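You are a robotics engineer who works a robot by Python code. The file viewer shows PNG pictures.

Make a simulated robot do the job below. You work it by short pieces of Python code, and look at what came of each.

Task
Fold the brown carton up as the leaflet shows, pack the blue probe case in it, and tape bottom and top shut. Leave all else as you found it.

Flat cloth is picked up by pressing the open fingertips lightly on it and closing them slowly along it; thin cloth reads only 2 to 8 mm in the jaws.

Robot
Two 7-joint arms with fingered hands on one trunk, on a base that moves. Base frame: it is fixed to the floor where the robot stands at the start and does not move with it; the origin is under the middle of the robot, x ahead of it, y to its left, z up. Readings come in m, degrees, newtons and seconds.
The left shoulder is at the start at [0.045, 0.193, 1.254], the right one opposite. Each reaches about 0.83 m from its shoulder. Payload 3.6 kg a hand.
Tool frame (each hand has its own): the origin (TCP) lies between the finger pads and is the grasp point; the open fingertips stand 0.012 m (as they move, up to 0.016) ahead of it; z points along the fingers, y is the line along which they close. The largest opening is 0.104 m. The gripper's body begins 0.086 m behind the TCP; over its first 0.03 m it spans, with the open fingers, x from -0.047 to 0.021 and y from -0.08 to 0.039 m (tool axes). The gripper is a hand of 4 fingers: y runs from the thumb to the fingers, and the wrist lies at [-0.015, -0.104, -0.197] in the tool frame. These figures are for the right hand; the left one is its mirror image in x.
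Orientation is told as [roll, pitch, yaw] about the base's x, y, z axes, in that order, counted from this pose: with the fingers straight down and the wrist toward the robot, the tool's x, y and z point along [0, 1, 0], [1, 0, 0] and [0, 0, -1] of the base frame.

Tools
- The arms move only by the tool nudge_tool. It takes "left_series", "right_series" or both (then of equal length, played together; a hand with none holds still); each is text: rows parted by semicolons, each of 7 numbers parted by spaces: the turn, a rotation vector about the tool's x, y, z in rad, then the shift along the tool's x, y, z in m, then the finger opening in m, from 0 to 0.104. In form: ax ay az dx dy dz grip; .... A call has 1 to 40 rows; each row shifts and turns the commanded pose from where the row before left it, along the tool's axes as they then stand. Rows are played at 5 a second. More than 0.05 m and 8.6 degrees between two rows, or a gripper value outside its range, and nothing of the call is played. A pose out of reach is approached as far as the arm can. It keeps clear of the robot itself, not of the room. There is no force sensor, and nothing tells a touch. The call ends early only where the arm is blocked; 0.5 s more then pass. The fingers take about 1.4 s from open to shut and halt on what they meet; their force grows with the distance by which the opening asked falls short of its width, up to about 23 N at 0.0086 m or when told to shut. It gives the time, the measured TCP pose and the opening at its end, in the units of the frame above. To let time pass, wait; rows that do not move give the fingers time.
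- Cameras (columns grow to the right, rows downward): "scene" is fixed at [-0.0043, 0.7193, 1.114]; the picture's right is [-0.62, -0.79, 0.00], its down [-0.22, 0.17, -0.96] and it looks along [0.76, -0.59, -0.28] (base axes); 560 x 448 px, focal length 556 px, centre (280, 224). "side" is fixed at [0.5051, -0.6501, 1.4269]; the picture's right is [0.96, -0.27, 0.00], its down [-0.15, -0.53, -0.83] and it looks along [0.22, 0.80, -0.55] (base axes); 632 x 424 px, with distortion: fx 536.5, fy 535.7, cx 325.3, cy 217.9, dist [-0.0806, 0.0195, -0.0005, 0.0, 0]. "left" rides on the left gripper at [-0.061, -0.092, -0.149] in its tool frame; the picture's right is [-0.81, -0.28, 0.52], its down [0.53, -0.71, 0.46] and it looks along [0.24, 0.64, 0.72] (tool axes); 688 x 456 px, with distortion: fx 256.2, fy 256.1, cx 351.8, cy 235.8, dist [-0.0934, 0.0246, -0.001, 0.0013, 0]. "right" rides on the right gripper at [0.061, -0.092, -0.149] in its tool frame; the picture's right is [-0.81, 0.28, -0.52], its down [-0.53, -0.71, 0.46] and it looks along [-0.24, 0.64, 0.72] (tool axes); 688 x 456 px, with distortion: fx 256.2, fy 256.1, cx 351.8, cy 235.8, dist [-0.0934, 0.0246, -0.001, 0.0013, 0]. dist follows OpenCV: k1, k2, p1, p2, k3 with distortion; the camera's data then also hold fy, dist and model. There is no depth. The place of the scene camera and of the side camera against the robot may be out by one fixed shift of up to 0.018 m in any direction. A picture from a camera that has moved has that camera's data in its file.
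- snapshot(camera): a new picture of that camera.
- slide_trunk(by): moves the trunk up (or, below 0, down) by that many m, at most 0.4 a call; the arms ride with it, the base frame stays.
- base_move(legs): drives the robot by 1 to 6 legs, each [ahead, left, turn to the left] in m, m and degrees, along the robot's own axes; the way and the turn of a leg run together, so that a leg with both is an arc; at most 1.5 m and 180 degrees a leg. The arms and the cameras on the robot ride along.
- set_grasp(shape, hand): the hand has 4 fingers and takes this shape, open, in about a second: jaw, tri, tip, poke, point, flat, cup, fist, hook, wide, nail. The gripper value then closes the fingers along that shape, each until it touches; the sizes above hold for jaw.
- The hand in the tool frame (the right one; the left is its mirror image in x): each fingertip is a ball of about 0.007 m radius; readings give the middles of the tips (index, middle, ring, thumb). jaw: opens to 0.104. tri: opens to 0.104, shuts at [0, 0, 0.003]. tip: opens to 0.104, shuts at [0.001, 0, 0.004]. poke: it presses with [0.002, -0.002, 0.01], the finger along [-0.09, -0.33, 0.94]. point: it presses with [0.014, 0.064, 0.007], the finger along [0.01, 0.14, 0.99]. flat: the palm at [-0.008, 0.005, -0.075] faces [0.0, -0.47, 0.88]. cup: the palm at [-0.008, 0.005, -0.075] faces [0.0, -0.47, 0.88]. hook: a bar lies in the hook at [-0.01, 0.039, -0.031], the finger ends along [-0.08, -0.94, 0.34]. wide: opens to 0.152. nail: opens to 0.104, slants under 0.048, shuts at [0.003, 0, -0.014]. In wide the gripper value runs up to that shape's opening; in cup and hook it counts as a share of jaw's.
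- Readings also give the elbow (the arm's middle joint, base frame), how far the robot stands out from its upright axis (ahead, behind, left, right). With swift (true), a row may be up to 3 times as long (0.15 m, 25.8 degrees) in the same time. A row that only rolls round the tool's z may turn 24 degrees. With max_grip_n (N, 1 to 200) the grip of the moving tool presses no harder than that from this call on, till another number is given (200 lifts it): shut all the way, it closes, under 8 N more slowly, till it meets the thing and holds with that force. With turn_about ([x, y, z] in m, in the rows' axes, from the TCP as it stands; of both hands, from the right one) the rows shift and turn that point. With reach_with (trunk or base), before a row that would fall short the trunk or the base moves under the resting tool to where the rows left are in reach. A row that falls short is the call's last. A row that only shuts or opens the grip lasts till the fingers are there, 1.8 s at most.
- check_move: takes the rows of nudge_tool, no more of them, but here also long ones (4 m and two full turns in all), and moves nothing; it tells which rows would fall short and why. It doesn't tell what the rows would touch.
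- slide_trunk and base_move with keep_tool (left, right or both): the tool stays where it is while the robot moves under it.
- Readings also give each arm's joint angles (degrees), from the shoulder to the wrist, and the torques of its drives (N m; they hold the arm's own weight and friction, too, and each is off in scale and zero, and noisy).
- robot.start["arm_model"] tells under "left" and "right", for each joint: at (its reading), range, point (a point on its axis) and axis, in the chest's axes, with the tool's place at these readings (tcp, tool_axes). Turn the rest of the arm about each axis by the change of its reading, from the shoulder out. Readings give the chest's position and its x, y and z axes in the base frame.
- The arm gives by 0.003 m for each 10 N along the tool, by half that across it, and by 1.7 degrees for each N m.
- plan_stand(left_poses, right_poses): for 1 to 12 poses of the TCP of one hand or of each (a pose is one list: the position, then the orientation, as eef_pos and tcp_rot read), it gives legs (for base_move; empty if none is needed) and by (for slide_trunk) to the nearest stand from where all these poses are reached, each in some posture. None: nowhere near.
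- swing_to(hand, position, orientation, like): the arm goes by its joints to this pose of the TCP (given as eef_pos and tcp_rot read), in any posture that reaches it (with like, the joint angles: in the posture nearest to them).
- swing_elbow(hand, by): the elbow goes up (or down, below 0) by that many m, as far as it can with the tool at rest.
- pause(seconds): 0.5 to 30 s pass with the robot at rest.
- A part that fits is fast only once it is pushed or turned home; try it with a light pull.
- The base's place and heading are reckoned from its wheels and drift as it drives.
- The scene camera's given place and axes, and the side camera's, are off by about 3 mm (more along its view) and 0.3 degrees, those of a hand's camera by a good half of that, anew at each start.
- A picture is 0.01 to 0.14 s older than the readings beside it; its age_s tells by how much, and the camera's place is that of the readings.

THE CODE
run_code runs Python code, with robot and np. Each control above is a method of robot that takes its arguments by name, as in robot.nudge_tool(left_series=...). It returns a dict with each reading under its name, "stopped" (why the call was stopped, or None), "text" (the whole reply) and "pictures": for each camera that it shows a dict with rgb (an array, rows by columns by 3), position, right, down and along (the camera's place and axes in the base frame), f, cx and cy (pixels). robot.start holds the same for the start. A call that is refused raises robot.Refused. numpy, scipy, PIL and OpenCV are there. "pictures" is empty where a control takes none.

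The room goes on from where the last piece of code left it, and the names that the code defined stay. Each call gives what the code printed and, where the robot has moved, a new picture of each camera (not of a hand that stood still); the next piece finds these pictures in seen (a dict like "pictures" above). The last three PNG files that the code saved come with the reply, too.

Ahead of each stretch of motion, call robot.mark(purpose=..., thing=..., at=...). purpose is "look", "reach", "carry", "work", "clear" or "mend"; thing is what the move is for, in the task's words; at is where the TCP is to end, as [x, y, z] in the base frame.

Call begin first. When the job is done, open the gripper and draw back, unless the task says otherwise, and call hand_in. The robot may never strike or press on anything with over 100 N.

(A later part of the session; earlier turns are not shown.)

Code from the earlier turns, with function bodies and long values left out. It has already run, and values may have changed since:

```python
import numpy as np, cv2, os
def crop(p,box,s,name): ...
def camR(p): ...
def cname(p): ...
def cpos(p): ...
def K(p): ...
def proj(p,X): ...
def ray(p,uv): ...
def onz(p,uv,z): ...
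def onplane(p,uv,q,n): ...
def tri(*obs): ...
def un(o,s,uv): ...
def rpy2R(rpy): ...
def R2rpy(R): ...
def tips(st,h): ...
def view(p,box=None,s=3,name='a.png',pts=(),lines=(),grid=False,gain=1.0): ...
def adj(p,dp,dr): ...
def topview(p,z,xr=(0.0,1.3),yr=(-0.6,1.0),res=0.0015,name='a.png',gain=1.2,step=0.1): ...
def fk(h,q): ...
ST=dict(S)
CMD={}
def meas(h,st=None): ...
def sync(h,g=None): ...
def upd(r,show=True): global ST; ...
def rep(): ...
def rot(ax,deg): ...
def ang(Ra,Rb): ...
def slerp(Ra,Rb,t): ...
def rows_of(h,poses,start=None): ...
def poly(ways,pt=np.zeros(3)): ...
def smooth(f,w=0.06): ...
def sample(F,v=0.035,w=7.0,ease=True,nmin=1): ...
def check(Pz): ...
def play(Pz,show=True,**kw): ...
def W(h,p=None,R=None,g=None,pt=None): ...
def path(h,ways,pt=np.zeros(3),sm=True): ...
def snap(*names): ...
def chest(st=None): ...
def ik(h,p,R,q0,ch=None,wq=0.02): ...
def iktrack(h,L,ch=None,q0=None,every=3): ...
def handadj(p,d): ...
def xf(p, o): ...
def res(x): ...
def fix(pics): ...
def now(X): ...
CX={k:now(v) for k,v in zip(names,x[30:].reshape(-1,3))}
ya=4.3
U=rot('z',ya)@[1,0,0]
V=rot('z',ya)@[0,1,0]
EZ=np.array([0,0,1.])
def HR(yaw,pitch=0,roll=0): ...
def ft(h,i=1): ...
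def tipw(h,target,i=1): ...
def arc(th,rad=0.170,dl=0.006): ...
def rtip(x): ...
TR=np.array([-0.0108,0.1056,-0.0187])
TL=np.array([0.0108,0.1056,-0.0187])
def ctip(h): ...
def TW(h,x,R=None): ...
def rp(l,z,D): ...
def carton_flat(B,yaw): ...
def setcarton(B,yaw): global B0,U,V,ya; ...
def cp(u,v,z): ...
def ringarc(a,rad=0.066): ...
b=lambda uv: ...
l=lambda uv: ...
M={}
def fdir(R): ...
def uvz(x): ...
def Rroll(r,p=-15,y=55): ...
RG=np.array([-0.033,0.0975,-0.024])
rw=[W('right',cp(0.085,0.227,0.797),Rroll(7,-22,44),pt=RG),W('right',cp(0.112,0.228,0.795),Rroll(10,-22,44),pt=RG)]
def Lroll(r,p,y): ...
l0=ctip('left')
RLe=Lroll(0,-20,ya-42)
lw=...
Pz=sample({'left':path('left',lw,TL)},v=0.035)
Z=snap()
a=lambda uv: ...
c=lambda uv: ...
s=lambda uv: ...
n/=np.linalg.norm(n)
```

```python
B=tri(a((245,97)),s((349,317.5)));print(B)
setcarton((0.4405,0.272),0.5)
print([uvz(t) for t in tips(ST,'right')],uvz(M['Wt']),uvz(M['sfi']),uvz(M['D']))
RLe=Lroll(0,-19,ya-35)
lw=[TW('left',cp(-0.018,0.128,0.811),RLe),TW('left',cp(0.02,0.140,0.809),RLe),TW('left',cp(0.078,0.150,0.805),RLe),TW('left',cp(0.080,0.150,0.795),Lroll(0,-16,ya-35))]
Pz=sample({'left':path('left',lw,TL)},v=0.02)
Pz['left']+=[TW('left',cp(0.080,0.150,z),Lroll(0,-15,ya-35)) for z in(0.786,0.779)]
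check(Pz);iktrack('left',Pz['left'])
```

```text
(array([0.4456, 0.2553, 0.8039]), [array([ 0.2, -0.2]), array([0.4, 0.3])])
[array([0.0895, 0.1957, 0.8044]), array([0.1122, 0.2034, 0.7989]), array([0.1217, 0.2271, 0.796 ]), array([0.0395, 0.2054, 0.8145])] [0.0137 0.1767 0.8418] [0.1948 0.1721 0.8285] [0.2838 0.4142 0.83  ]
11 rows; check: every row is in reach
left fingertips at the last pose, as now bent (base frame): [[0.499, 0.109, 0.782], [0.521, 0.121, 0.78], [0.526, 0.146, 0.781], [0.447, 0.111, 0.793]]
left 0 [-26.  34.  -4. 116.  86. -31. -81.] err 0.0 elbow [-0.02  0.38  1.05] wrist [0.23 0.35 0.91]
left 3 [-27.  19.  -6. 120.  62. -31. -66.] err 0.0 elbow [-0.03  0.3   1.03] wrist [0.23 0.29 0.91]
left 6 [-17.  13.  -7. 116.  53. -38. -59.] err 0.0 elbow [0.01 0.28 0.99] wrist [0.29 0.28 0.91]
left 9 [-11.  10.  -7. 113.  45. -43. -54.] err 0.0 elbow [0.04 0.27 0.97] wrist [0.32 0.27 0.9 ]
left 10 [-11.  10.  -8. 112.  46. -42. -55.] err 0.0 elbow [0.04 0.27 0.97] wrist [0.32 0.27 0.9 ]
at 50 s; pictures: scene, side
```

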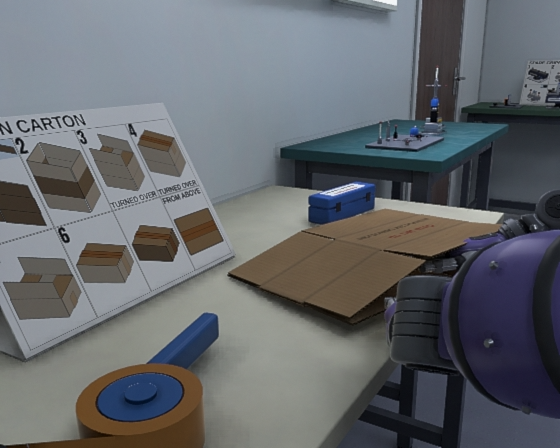

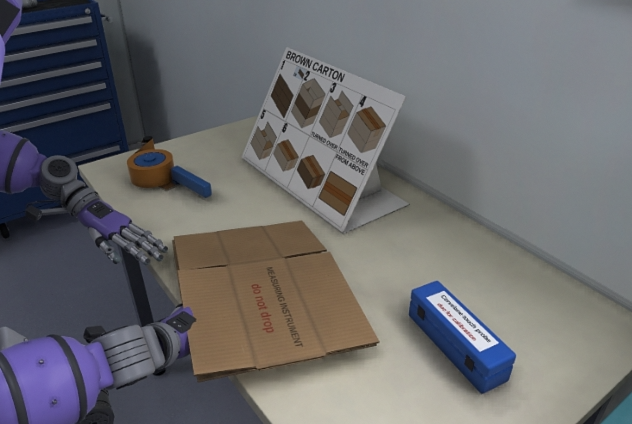

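```python
setcarton((0.4435,0.2585),3.0)
print([uvz(t) for t in tips(ST,'right')],uvz(M['Wt']),uvz(M['sfi']),uvz(M['D']),uvz(M['A']))
RLe=Lroll(0,-19,ya-36)
lw=[TW('left',cp(-0.018,0.124,0.813),RLe),TW('left',cp(0.02,0.136,0.811),RLe),TW('left',cp(0.078,0.143,0.807),RLe),TW('left',cp(0.080,0.143,0.796),Lroll(0,-16,ya-36))]
Pz=sample({'left':path('left',lw,TL)},v=0.02)
Pz['left']+=[TW('left',cp(0.080,0.143,z),Lroll(0,-14,ya-36)) for z in(0.786,0.779)]
robot.mark(purpose='work',thing='brown carton',at=list(map(float,Pz['left'][-1][0])))
play(Pz)
print([uvz(t) for t in tips(ST,'right')],[uvz(t) for t in tips(ST,'left')],ST['right_joint torques'],ST['left_joint torques'])
```

```text
[array([0.0786, 0.1858, 0.8044]), array([0.1009, 0.1945, 0.7989]), array([0.1094, 0.2186, 0.796 ]), array([0.0282, 0.1933, 0.8145])] [0.0036 0.1635 0.8418] [0.1848 0.1668 0.8285] [0.2631 0.4125 0.83  ] [0.2634 0.0008 0.786 ]
t 52.5
left [0.444  0.1626 0.7393] [  0.  -15.3 -32.8] err mm [ 1.1 -1.6  4. ] deg [-0.7 -1.1  0.2] gap 0.0 q [-9.3, 13.3, -12.1, 112.2, 40.8, -38.1, -46.2]
right [0.475  0.023  0.7433] [ 10.8 -21.6  38.9] err mm [-0.9  1.9  0.4] deg [ 0.1  0.  -0. ] gap 0.0 q [-10.5, 19.4, -14.1, 109.2, 53.8, -23.9, -40.1]
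[array([0.0793, 0.1846, 0.8035]), array([0.1016, 0.1932, 0.7979]), array([0.1076, 0.2169, 0.792 ]), array([0.029 , 0.1921, 0.8139])] [array([0.0599, 0.157 , 0.7895]), array([0.0814, 0.1463, 0.7896]), array([0.0877, 0.1209, 0.7903]), array([0.0059, 0.1518, 0.7994])] [0.11, 1.63, 0.27, 9.06, 0.59, 1.03, -0.01] [-0.99, 1.8, 1.3, 2.74, -0.25, -0.18, 0.03]
at 52 s; pictures: scene, left, side
```

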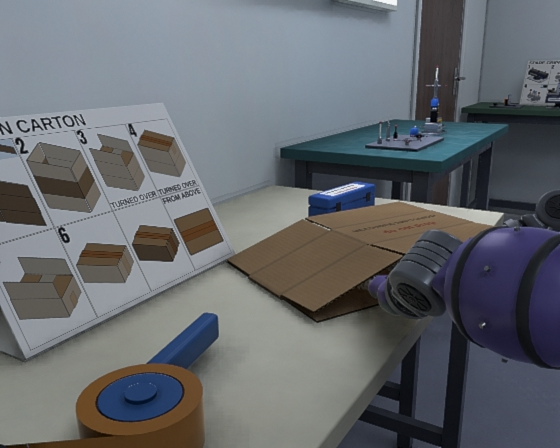

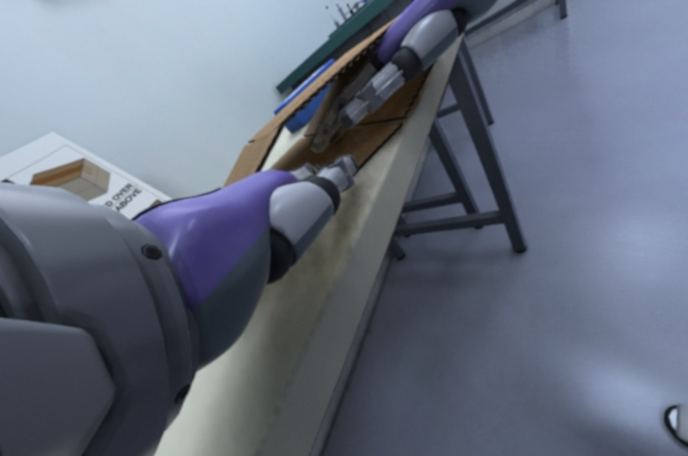

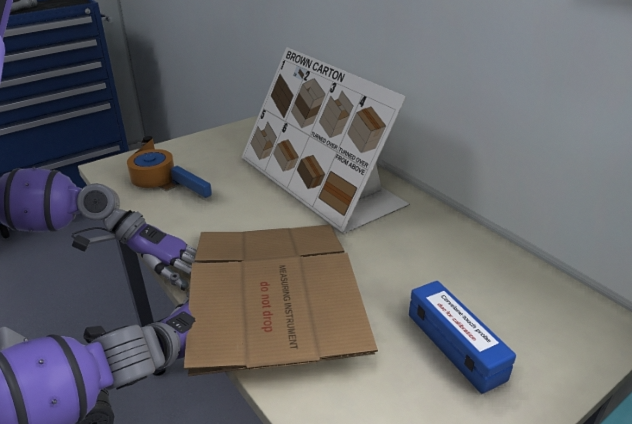

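```python
Z=snap()
view(Z['side'],(150,205,410,400),4.8,'a.png',gain=1.3)
view(Z['scene'],(200,185,500,335),4.2,'b.png',gain=1.6)
view(Z['right'],(150,20,480,260),3.8,'c.png',gain=1.4)
```

```text
at 53 s; pictures: a.png, b.png, c.png
```

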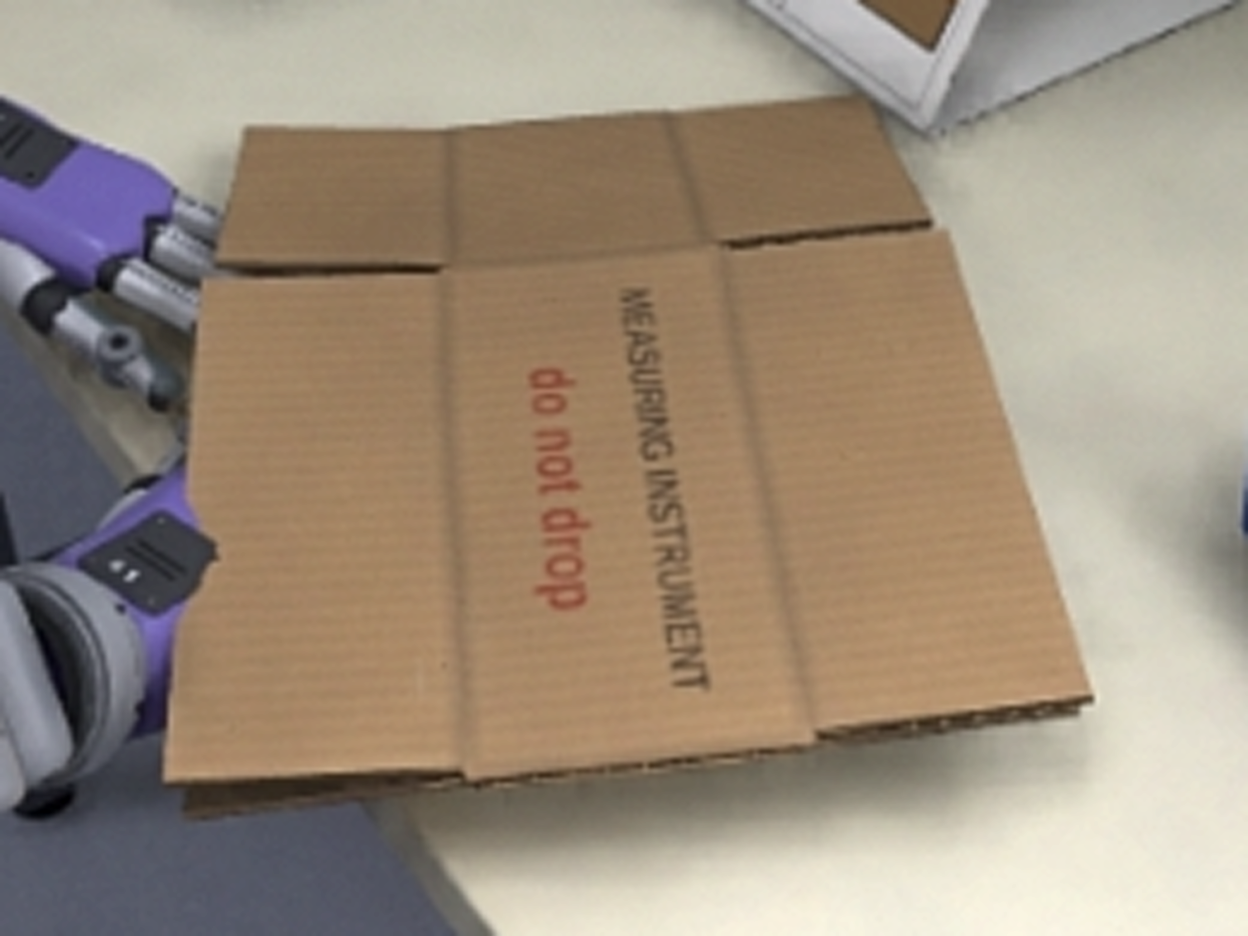

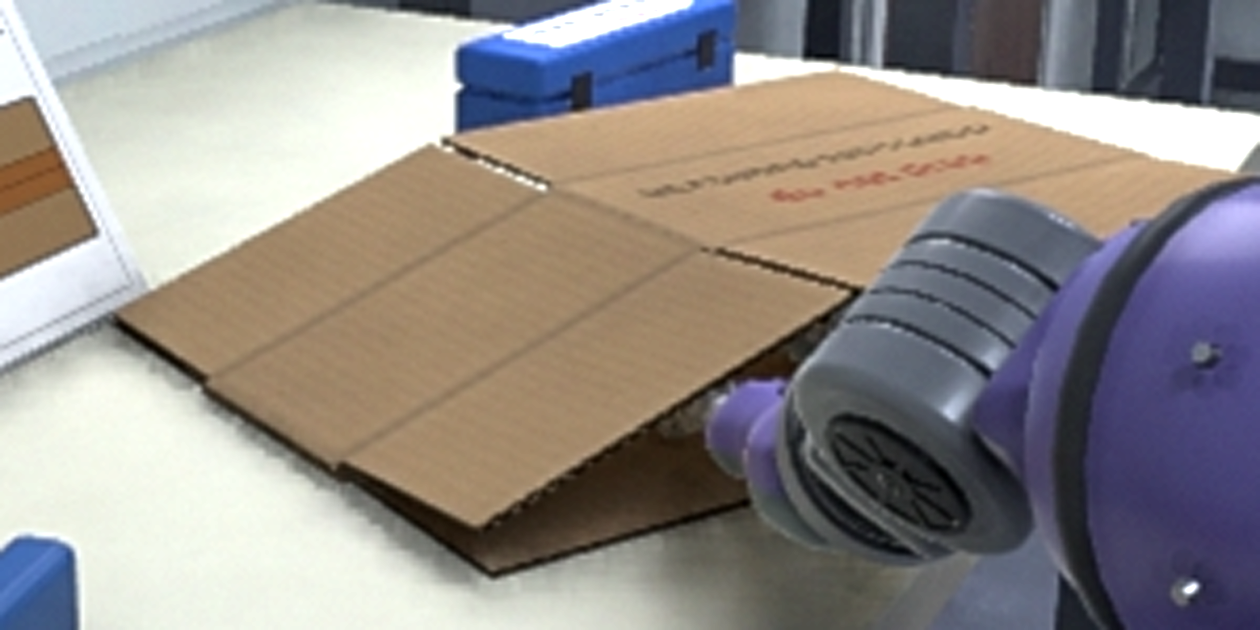

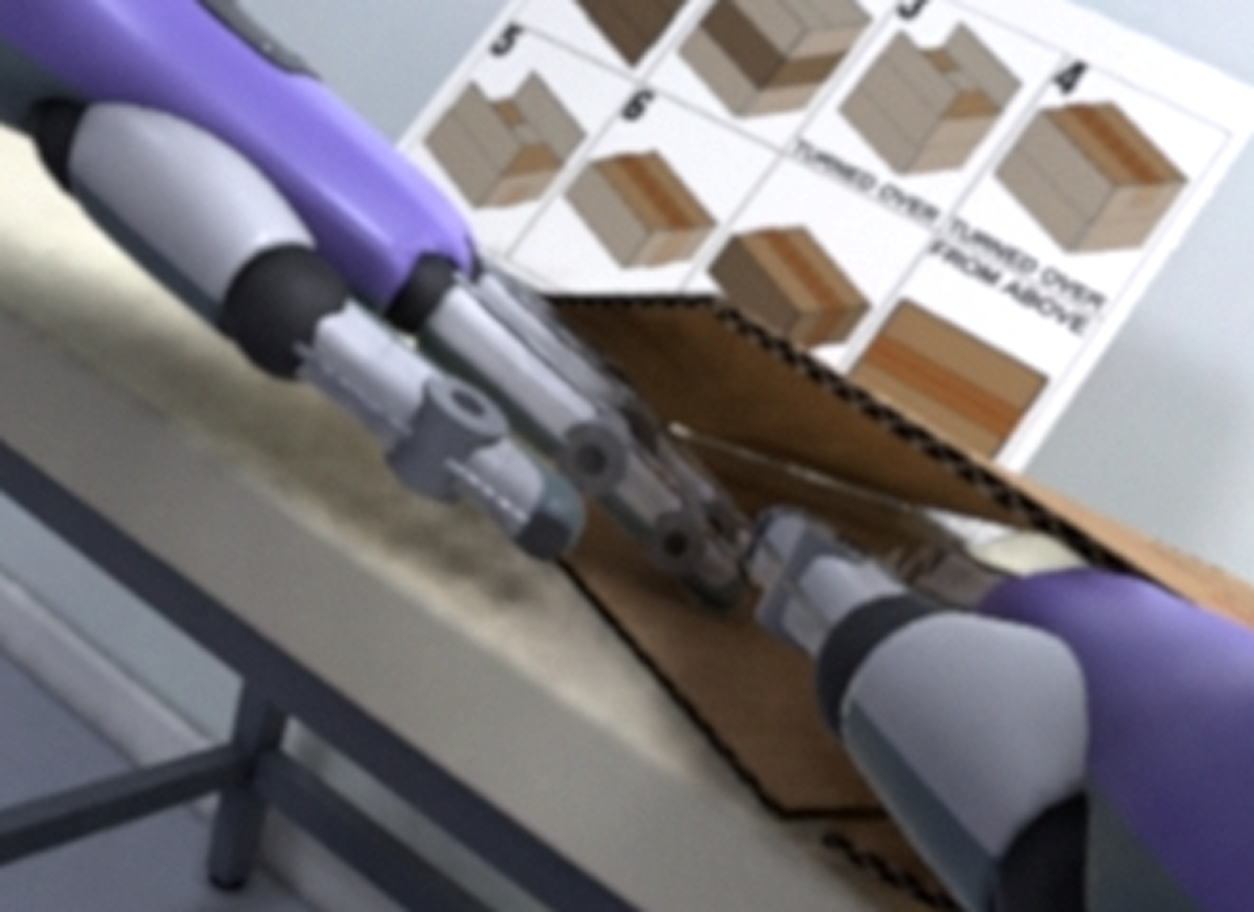

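```python
a=lambda uv:(Z['side'],un((150,205),4.8,uv));s=lambda uv:(Z['scene'],un((200,185),4.2,uv))
for k,o in dict(A=[a((866,97)),s((117,317))],B=[a((245,128)),s((482,528))],lf=[a((668,110)),s((203,385))],ln=[a((447,129)),s((338,467))],sfi=[a((720,246)),s((550,188))],sni=[a((443,268)),s((704,249))],D=[a((1095,698)),s((835,69))],rn=[a((465,778)),s((1150,155))]).items():
    M[k],e=tri(*o);print(k,M[k],e)
print('Bbot',onz(*s((492,576)),0.7805))
TN=np.array([0.921,0.39,0]);print(M['A']@TN,CX['LC']@TN)
```

```text
A [0.7599 0.2365 0.7877] [array([-0.1,  0.1]), array([-0.1, -0.1])]
B [0.4976 0.2673 0.7979] [array([ 0.1, -0.1]), array([0.1, 0.1])]
lf [0.6758 0.2511 0.7868] [array([ 0.1, -0.2]), array([0.2, 0.2])]
ln [0.5814 0.2597 0.7878] [array([ 0.1, -0.2]), array([0.2, 0.2])]
sfi [0.663  0.0871 0.8377] [array([-0. ,  0.1]), array([-0., -0.])]
sni [0.5633 0.1    0.8388] [array([ 0.4, -0.5]), array([0.6, 0.5])]
D [ 0.7226 -0.1575  0.8392] [array([ 0.1, -0.1]), array([0., 0.])]
rn [ 0.5363 -0.1412  0.8399] [array([-0.2,  0.2]), array([-0.2, -0.1])]
Bbot [0.4972 0.2634 0.7805]
0.7920958123376739 0.8002477792305462
at 53 s; pictures: none, as the robot has not moved
```

```python
setcarton((0.4972,0.267),-6.5)
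print([uvz(t) for t in tips(ST,'right')],[uvz(t) for t in tips(ST,'left')])
l0=ctip('left');r0=ctip('right');RL_=CMD['left'][1];RR_=CMD['right'][1]
lw=[TW('left',l0+[-0.005,0,-0.005]),TW('left',l0+[-0.04,-0.003,-0.006],rot('z',5)@RL_),TW('left',l0+[-0.042,-0.003,-0.008],rot('z',6)@RL_)]
rw=[TW('right',r0+[0,0,0.003]),TW('right',r0+[-0.008,0,0.012],Rroll(4,-26,44)),TW('right',r0+[-0.008,0.004,0.04],Rroll(0,-30,44))]
Pz=sample({'left':path('left',lw,TL),'right':path('right',rw,TR)},v=0.012)
robot.mark(purpose='work',thing='brown carton',at=list(map(float,Pz['right'][-1][0])))
play(Pz)
print(tips(ST,'right'),tips(ST,'left'),ST['right_joint torques'],ST['left_joint torques'])
Z=snap()
view(Z['side'],(140,195,400,390),4.8,'a.png',gain=1.3)
view(Z['scene'],(200,175,500,335),4.2,'b.png',gain=1.6)
```

```text
[array([0.0563, 0.1835, 0.8035]), array([0.0797, 0.1883, 0.7979]), array([0.0895, 0.2107, 0.792 ]), array([0.0079, 0.1992, 0.8139])] [array([0.0326, 0.1595, 0.7895]), array([0.0521, 0.1454, 0.7896]), array([0.0541, 0.1193, 0.7903]), array([-0.0215,  0.1632,  0.7994])]
t 54.6
left [0.4014 0.1523 0.7374] [  0.2 -16.8 -26.5] err mm [ 4.7  0.6 10.1] deg [-1.1 -2.6  0.6] gap 0.0 q [-18.6, 14.5, -15.5, 115.5, 31.5, -25.8, -37.1]
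right [0.4803 0.0241 0.7677] [  0.2 -30.   43.8] err mm [-1.5  1.3 -0.3] deg [ 0.1  0.1 -0.1] gap 0.0 q [-12.7, 22.9, -18.4, 111.9, 54.2, -10.8, -48.0]
[[0.5231 0.0815 0.8374]
 [0.5465 0.0741 0.837 ]
 [0.555  0.0502 0.8325]
 [0.4721 0.0713 0.8369]] [[0.473  0.1033 0.7897]
 [0.4941 0.1188 0.7896]
 [0.494  0.1429 0.7879]
 [0.4193 0.0993 0.7984]] [0.4, 1.82, 0.69, 9.45, 0.44, 1.33, 0.12] [-7.82, 3.37, -0.39, -2.05, -0.64, -2.67, -0.09]
at 55 s; pictures: scene, right, left, side, a.png, b.png
```

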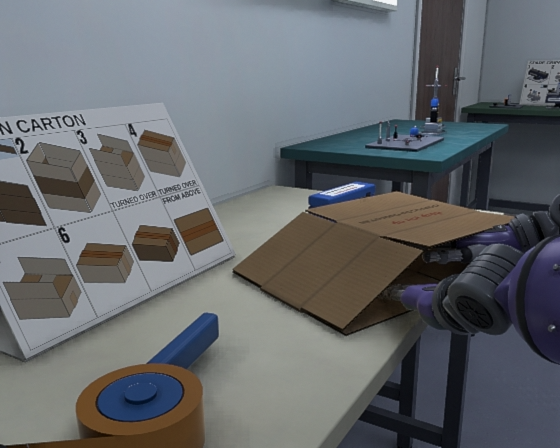

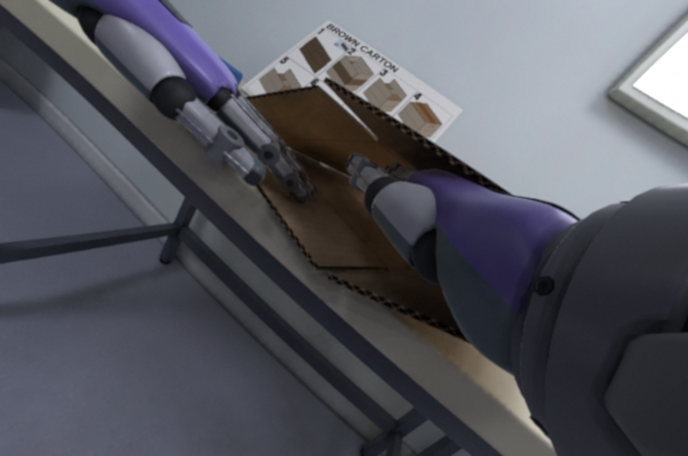

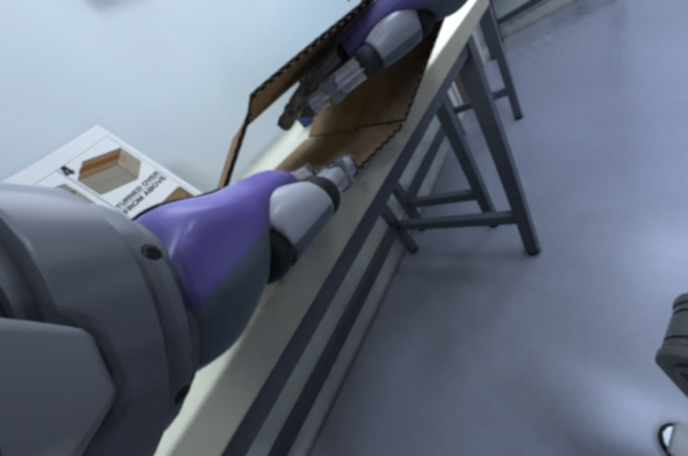

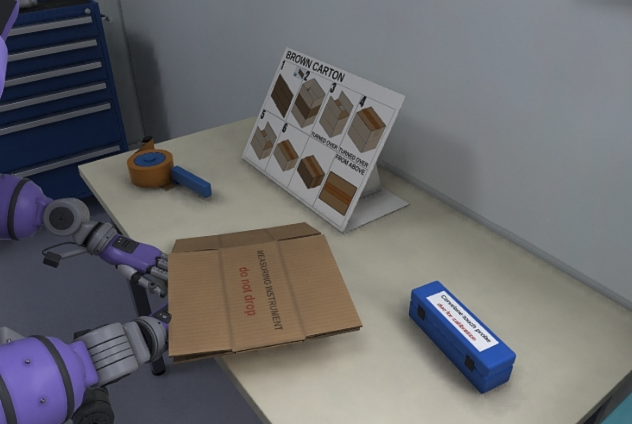

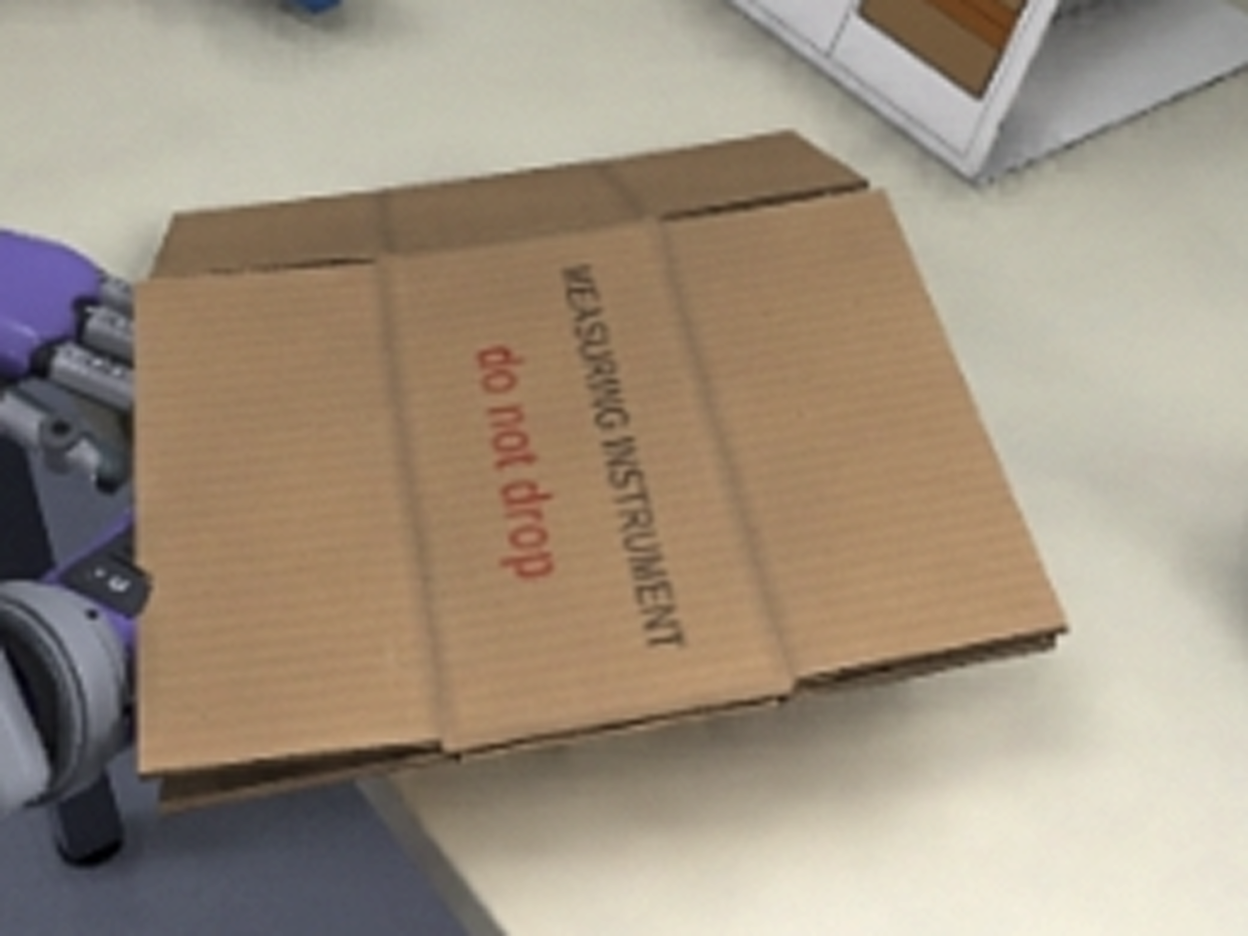

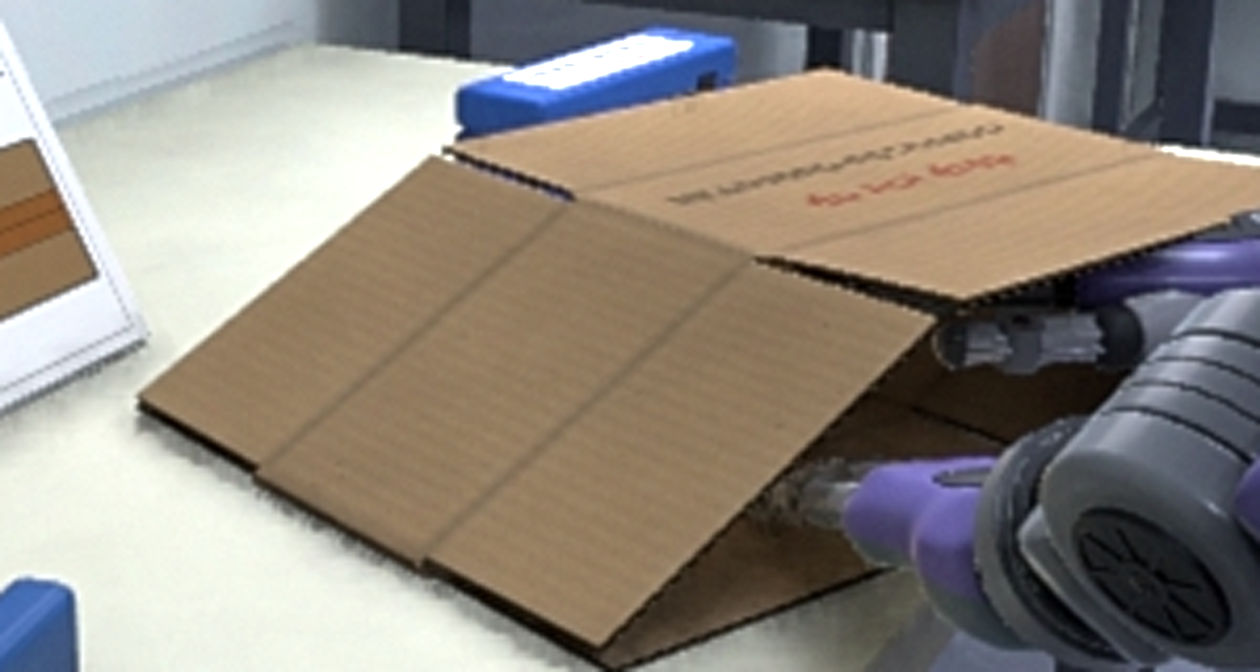

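```python
a=lambda uv:(Z['side'],un((140,195),4.8,uv));s=lambda uv:(Z['scene'],un((200,175),4.2,uv))
for k,o in dict(A=[a((792,130)),s((140,400))],B=[a((175,215)),s((598,645))],sfi=[a((657,219)),s((575,198))],sni=[a((378,259)),s((755,257))],D=[a((1069,629)),s((820,69))]).items():
    M[k],e=tri(*o);print(k,M[k],e)
d=M['A']-M['B'];yaw=np.degrees(np.arctan2(d[1],d[0]));setcarton((0,0),yaw);setcarton(M['B']-U*0.003+V*0.002,yaw);print(B0,yaw)
print([uvz(t) for t in tips(ST,'right')],[uvz(t) for t in tips(ST,'left')],uvz(M['sni']))
def corner(th,dv,dz,u=0.105): t=np.radians(th);return cp(u,0.167*np.cos(t)+dv,0.783+0.167*np.sin(t)+dz)
rw=[TW('right',corner(35,0.032,-0.016),Rroll(0,-34,46)),TW('right',corner(50,0.026,-0.014),Rroll(0,-36,48)),TW('right',corner(65,0.018,-0.014),Rroll(0,-36,50)),TW('right',corner(80,0.011,-0.014),Rroll(0,-36,53)),TW('right',corner(95,0.007,-0.014),Rroll(0,-36,56)),TW('right',corner(112,0.011,-0.012),Rroll(0,-36,60))]
Pz=sample({'right':path('right',rw,TR)},v=0.025)
check(Pz);iktrack('right',Pz['right'],every=2);print(fk('left',ST['left_joint angles'])[2]@chest()[1].T+chest()[0])
```

```text
A [0.7104 0.2577 0.7899] [array([-0.1,  0.3]), array([-0.3, -0.3])]
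B [0.4479 0.2636 0.7899] [array([ 0.3, -0.4]), array([0.6, 0.5])]
sfi [0.6267 0.1085 0.8634] [array([-0.1,  0.2]), array([-0.1, -0.1])]
sni [0.5266 0.113  0.8631] [array([ 0.7, -0.9]), array([1. , 0.8])]
D [ 0.7082 -0.1292  0.8659] [array([ 0.5, -0.8]), array([0.5, 0.5])]
[0.4449 0.2657 0.    ] -1.2824396461174747
[array([0.0823, 0.1824, 0.8374]), array([0.1058, 0.1893, 0.837 ]), array([0.1148, 0.213 , 0.8325]), array([0.0315, 0.1937, 0.8369])] [array([0.0317, 0.1617, 0.7897]), array([0.0524, 0.1458, 0.7896]), array([0.0518, 0.1216, 0.7879]), array([-0.0219,  0.1669,  0.7984])] [0.0851 0.1509 0.8631]
12 rows; check: every row is in reach
right fingertips at the last pose, as now bent (base frame): [[0.525, 0.317, 0.926], [0.55, 0.316, 0.927], [0.565, 0.296, 0.922], [0.478, 0.292, 0.921]]
right 0 [-12.  24. -20. 112.  55. -10. -48.] err 0.0 elbow [ 0.14 -0.27  0.99] wrist [ 0.36 -0.11  0.89]
right 2 [-10.  21. -21. 116.  53. -13. -49.] err 0.0 elbow [ 0.14 -0.26  0.98] wrist [ 0.36 -0.09  0.91]
right 4 [ -9.  12. -20. 119.  45. -22. -47.] err 0.0 elbow [ 0.13 -0.21  0.97] wrist [ 0.37 -0.05  0.93]
right 6 [ -6.   5. -22. 119.  38. -29. -46.] err 0.0 elbow [ 0.14 -0.17  0.96] wrist [ 0.38 -0.02  0.95]
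right 8 [ -2.  -1. -25. 115.  34. -32. -46.] err 0.0 elbow [ 0.15 -0.13  0.95] wrist [0.39 0.03 0.96]
right 10 [  4.  -5. -28. 107.  34. -33. -47.] err 0.0 elbow [ 0.18 -0.11  0.95] wrist [0.41 0.07 0.95]
right 11 [  6.  -5. -29. 105.  34. -32. -48.] err 0.0 elbow [ 0.19 -0.1   0.95] wrist [0.42 0.07 0.95]
[[0.1861 0.1755 1.2532]
 [0.1742 0.2424 1.2532]
 [0.1155 0.2558 1.1815]
 [0.0006 0.2832 0.9956]
 [0.0813 0.269  0.9443]
 [0.2677 0.2342 0.8953]
 [0.3075 0.2146 0.8629]]
at 55 s; pictures: scene, side
```

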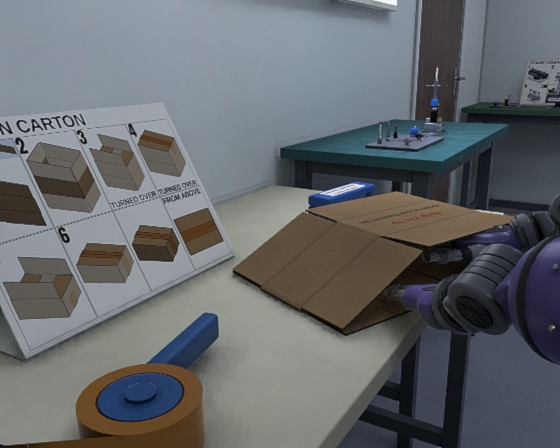

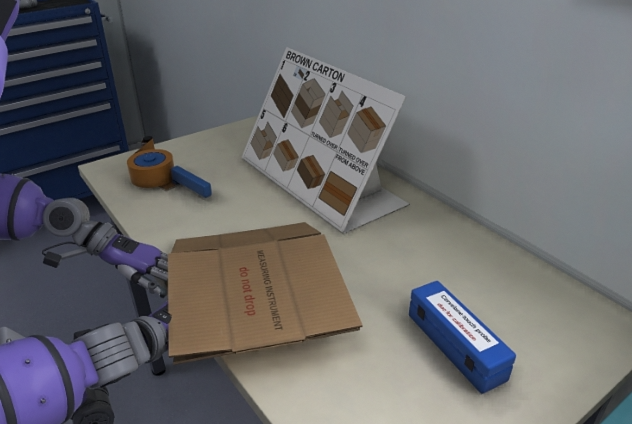

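```python
rw=[TW('right',corner(36,0.032,-0.018,0.103),Rroll(2,-32,45)),TW('right',corner(50,0.026,-0.017,0.10),Rroll(4,-33,46)),TW('right',corner(65,0.017,-0.017,0.098),Rroll(6,-33,47)),TW('right',corner(80,0.008,-0.017,0.097),Rroll(6,-33,48))]
Pz=sample({'right':path('right',rw,TR)},v=0.022)
robot.mark(purpose='work',thing='brown carton',at=list(map(float,Pz['right'][-1][0])))
play(Pz)
print([uvz(t) for t in tips(ST,'right')],ST['right_fingertips'],ST['right_joint torques'],ST['left_joint torques'])
```

```text
t 58.0
left [0.4015 0.1519 0.7379] [  0.4 -17.1 -26.4] err mm [ 4.8  0.2 10.6] deg [-1.  -2.9  0.7] gap 0.0 q [-18.6, 14.8, -15.7, 115.3, 31.9, -25.3, -37.2]
right [0.4752 0.1804 0.8603] [  7.2 -32.9  44.4] err mm [-0.2  0.4  1.5] deg [ 0.1 -0.  -0.2] gap 0.096 q [0.3, 12.4, -37.2, 120.2, 1.9, -27.9, 2.5]
[array([0.0735, 0.0307, 0.9334]), array([0.0963, 0.0361, 0.9326]), array([0.1063, 0.057 , 0.9256]), array([0.0225, 0.0461, 0.9345])] [[0.0111, 0.0963, -0.0236], [-0.0097, 0.106, -0.0189], [-0.0315, 0.0955, -0.0201], [0.0399, 0.0578, -0.0464]] [1.74, -3.41, -1.46, 9.68, 0.38, 1.5, -0.09] [-7.63, 3.41, 0.03, -2.25, -0.71, -2.71, -0.13]
at 58 s; pictures: scene, right, side
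```

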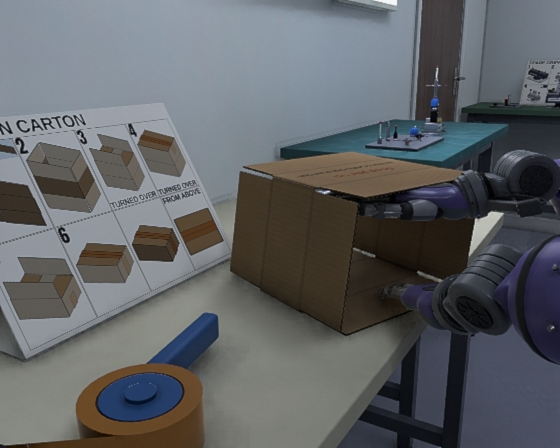

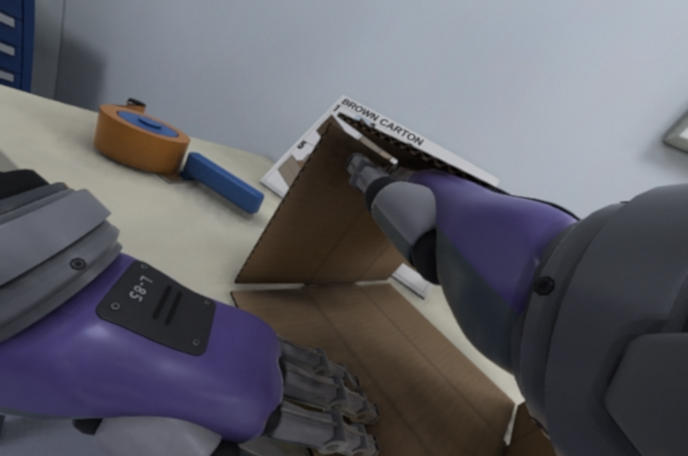

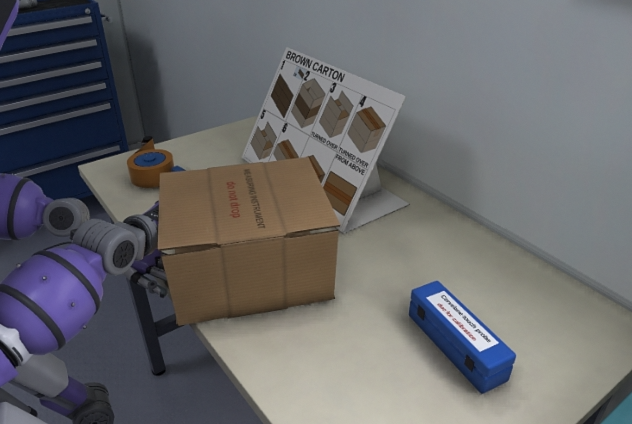

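```python
rw=[TW('right',corner(95,0.006,-0.017,0.097),Rroll(8,-32,48)),TW('right',corner(108,0.010,-0.016,0.097),Rroll(10,-31,49)),TW('right',corner(120,0.014,-0.014,0.097),Rroll(12,-30,50))]
Pz=sample({'right':path('right',rw,TR)},v=0.022)
check(Pz)
CAM={'right':np.array([0.061,-0.092,-0.149]),'left':np.array([-0.061,-0.092,-0.149])};WR={'right':np.array([-0.015,-0.104,-0.197]),'left':np.array([0.015,-0.104,-0.197])}
p,R,_=Pz['right'][-1];pl,Rl=meas('left')
print('r cam',p+R@CAM['right'],'r wrist',p+R@WR['right'],'l wrist',pl+Rl@WR['left'],'l flange',pl+Rl@np.array([0.015,-0.05,-0.125]))
```

```text
6 rows; check: every row is in reach
right fingertips at the last pose, as now bent (base frame): [[0.519, 0.338, 0.919], [0.542, 0.334, 0.915], [0.552, 0.313, 0.906], [0.469, 0.322, 0.925]]
r cam [0.341  0.1938 0.9421] r wrist [0.382  0.1152 0.9611] l wrist [0.2666 0.2341 0.8957] l flange [0.332  0.2022 0.8428]
at 58 s; pictures: scene, side
```

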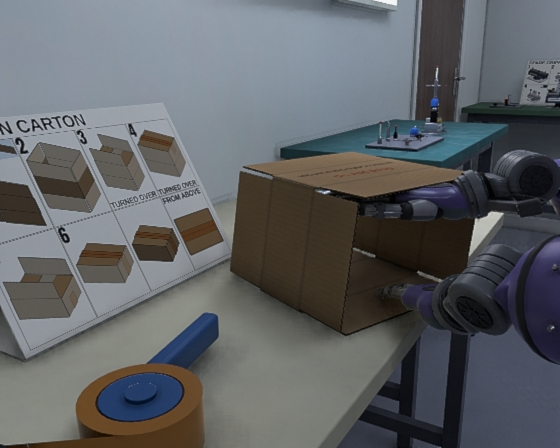

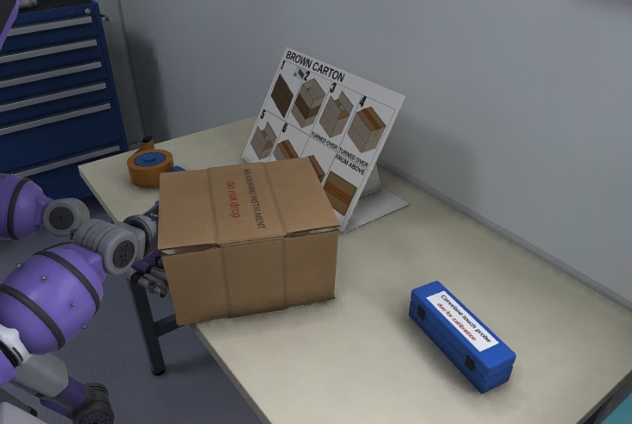

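```python
rw=[TW('right',corner(95,0.006,-0.017,0.094),Rroll(8,-32,47)),TW('right',corner(104,0.008,-0.017,0.092),Rroll(9,-31,47)),TW('right',corner(113,0.012,-0.015,0.09),Rroll(10,-31,47))]
Pz=sample({'right':path('right',rw,TR)},v=0.022)
robot.mark(purpose='work',thing='brown carton',at=list(map(float,Pz['right'][-1][0])))
play(Pz)
print([uvz(t) for t in tips(ST,'right')],ST['right_fingertips'],ST['right_joint torques'],ST['left_joint torques'])
Za=snap('scene','side')
rw=[TW('right',corner(100,0.012,-0.022,0.09),Rroll(9,-32,47)),TW('right',corner(80,0.012,-0.026,0.09),Rroll(6,-33,47))]
Pz=sample({'right':path('right',rw,TR)},v=0.022)
play(Pz)
print([uvz(t) for t in tips(ST,'right')],ST['right_fingertips'],ST['right_joint torques'],ST['left_joint torques'])
view(Za['scene'],(150,120,520,350),3,'a.png',gain=1.5)
```

```text
t 60.5
left [0.402  0.1512 0.7378] [  0.3 -17.3 -26.4] err mm [ 5.3 -0.5 10.5] deg [-1.2 -3.1  0.7] gap 0.096 q [-18.7, 14.9, -15.7, 115.2, 32.1, -24.8, -37.2]
right [0.4632 0.2724 0.8542] [ 12.  -30.8  41. ] err mm [-1.5 -0.3  0. ] deg [ 0.4  0.  -0.4] gap 0.096 q [24.1, 12.3, -64.6, 108.3, -28.8, -39.2, 52.7]
[array([ 0.0659, -0.0558,  0.9255]), array([ 0.0883, -0.0528,  0.9226]), array([ 0.0974, -0.0319,  0.9144]), array([ 0.0135, -0.0428,  0.9302])] [[0.0093, 0.095, -0.025], [-0.0097, 0.106, -0.0189], [-0.0315, 0.0955, -0.0201], [0.0402, 0.0566, -0.0474]] [6.14, -7.82, -0.18, 11.62, -0.56, 2.03, -0.16] [-7.52, 3.24, 0.36, -2.51, -0.69, -2.69, -0.08]
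t 62.2
left [0.4018 0.151  0.738 ] [  0.3 -17.4 -26.4] err mm [ 5.1 -0.7 10.7] deg [-1.3 -3.2  0.7] gap 0.096 q [-18.7, 14.9, -15.8, 115.2, 32.1, -24.7, -37.3]
right [0.4668 0.1786 0.8514] [  7.3 -32.7  43.7] err mm [-0.7  1.3  1.6] deg [0.  0.2 0.2] gap 0.0001 q [18.0, 28.6, -60.7, 119.5, -32.5, -33.9, 55.3]
[array([0.0652, 0.0328, 0.9245]), array([0.0887, 0.0387, 0.9234]), array([0.0985, 0.0597, 0.9164]), array([0.0144, 0.0483, 0.9258])] [[0.0119, 0.0961, -0.0239], [-0.0097, 0.106, -0.0189], [-0.0315, 0.0955, -0.0201], [0.04, 0.0574, -0.0469]] [3.92, -1.28, 0.99, 8.81, -0.65, 0.83, 0.06] [-7.28, 3.31, 0.58, -2.63, -0.84, -2.91, -0.04]
at 62 s; pictures: scene, right, left, side, a.png
```

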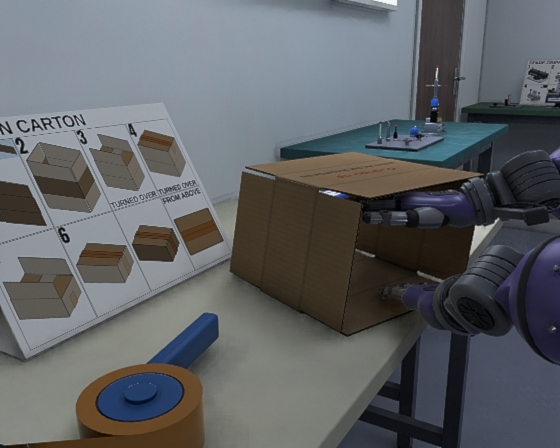

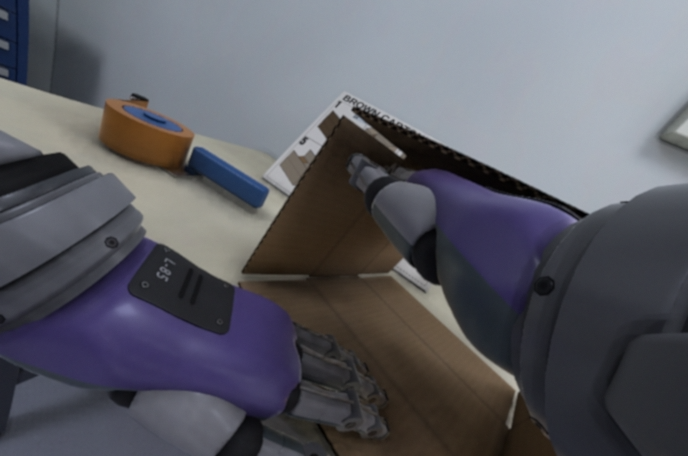

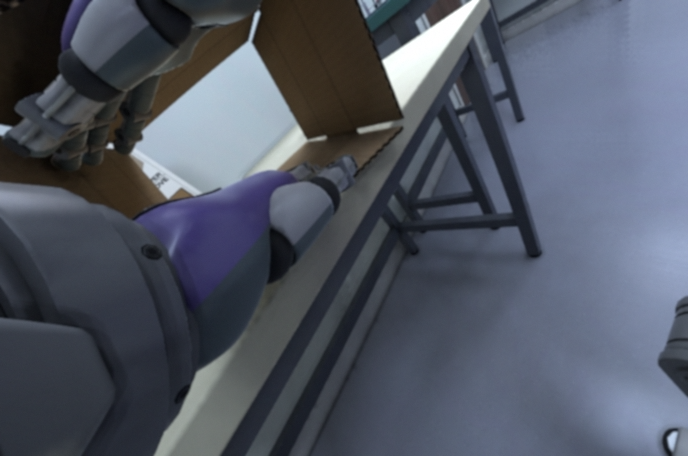

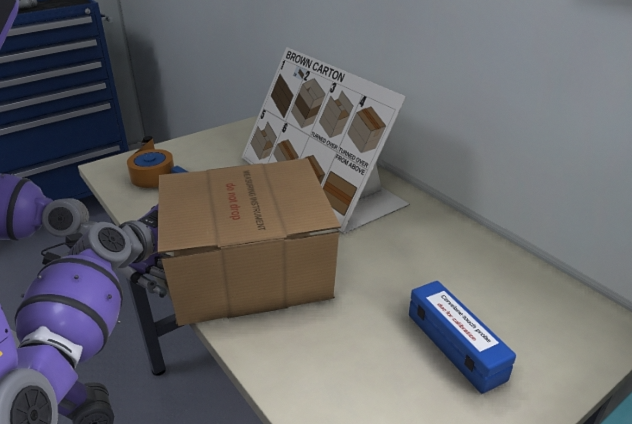

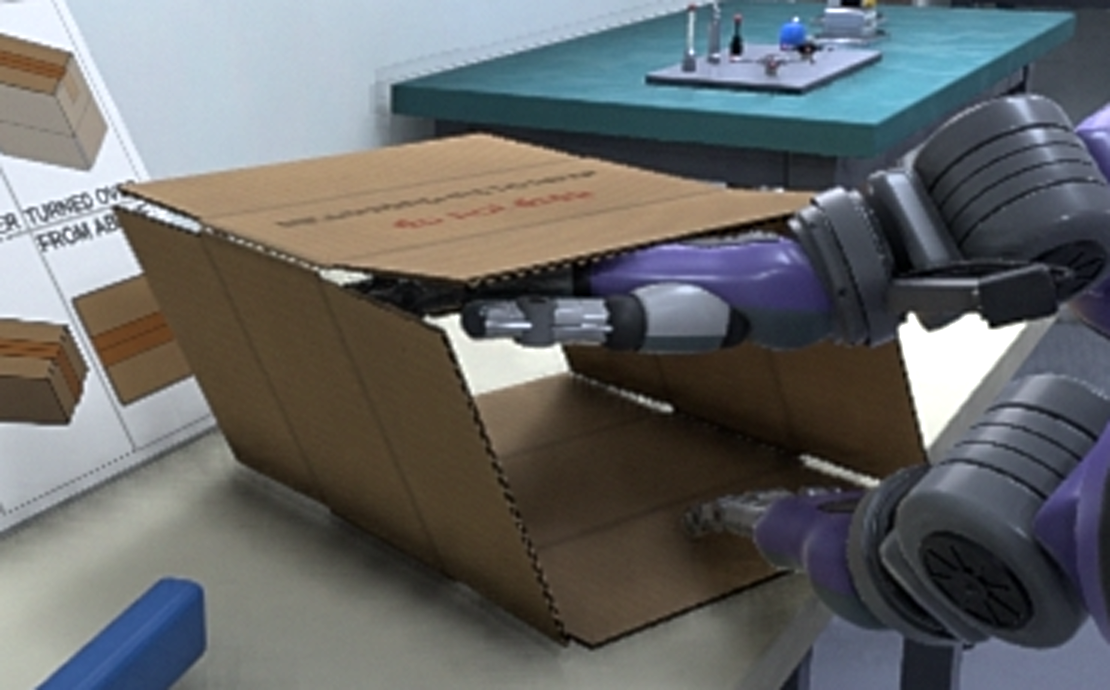

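```python
rw=[TW('right',corner(66,0.02,-0.028,0.09),Rroll(4,-33,46)),TW('right',corner(52,0.028,-0.030,0.09),Rroll(2,-33,45))]
Pz=sample({'right':path('right',rw,TR)},v=0.02)
robot.mark(purpose='work',thing='brown carton',at=list(map(float,Pz['right'][-1][0])))
play(Pz)
print([uvz(t) for t in tips(ST,'right')],ST['right_fingertips'],ST['right_joint torques'],ST['left_joint torques'])
Z=snap('scene','side')
view(Z['scene'],(200,140,520,350),4,'a.png',gain=1.5,pts=[corner(t,0,0.003,0.27) for t in(40,50,60,70,80)])
```

```text
t 63.9
left [0.4016 0.1511 0.7377] [  0.2 -17.3 -26.4] err mm [ 4.9 -0.6 10.4] deg [-1.3 -3.   0.7] gap 0.0003 q [-18.7, 14.9, -15.8, 115.3, 32.1, -24.9, -37.3]
right [0.465  0.0853 0.813 ] [  2.5 -33.1  43.9] err mm [-2.3 -1.4  1.2] deg [ 0.2 -0.   0.1] gap 0.0962 q [2.7, 37.0, -47.1, 118.8, -47.4, -20.6, 65.4]
[array([0.0624, 0.1241, 0.8865]), array([0.087 , 0.1315, 0.8864]), array([0.0962, 0.1532, 0.8808]), array([0.0124, 0.1379, 0.8851])] [[0.0132, 0.0959, -0.0247], [-0.0097, 0.106, -0.0189], [-0.0315, 0.0955, -0.0201], [0.04, 0.0574, -0.0469]] [1.79, 1.8, 0.76, 8.6, -0.42, 0.5, 0.05] [-7.32, 3.36, 0.43, -2.41, -0.82, -2.7, -0.03]
at 64 s; pictures: scene, right, left, side, a.png
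```

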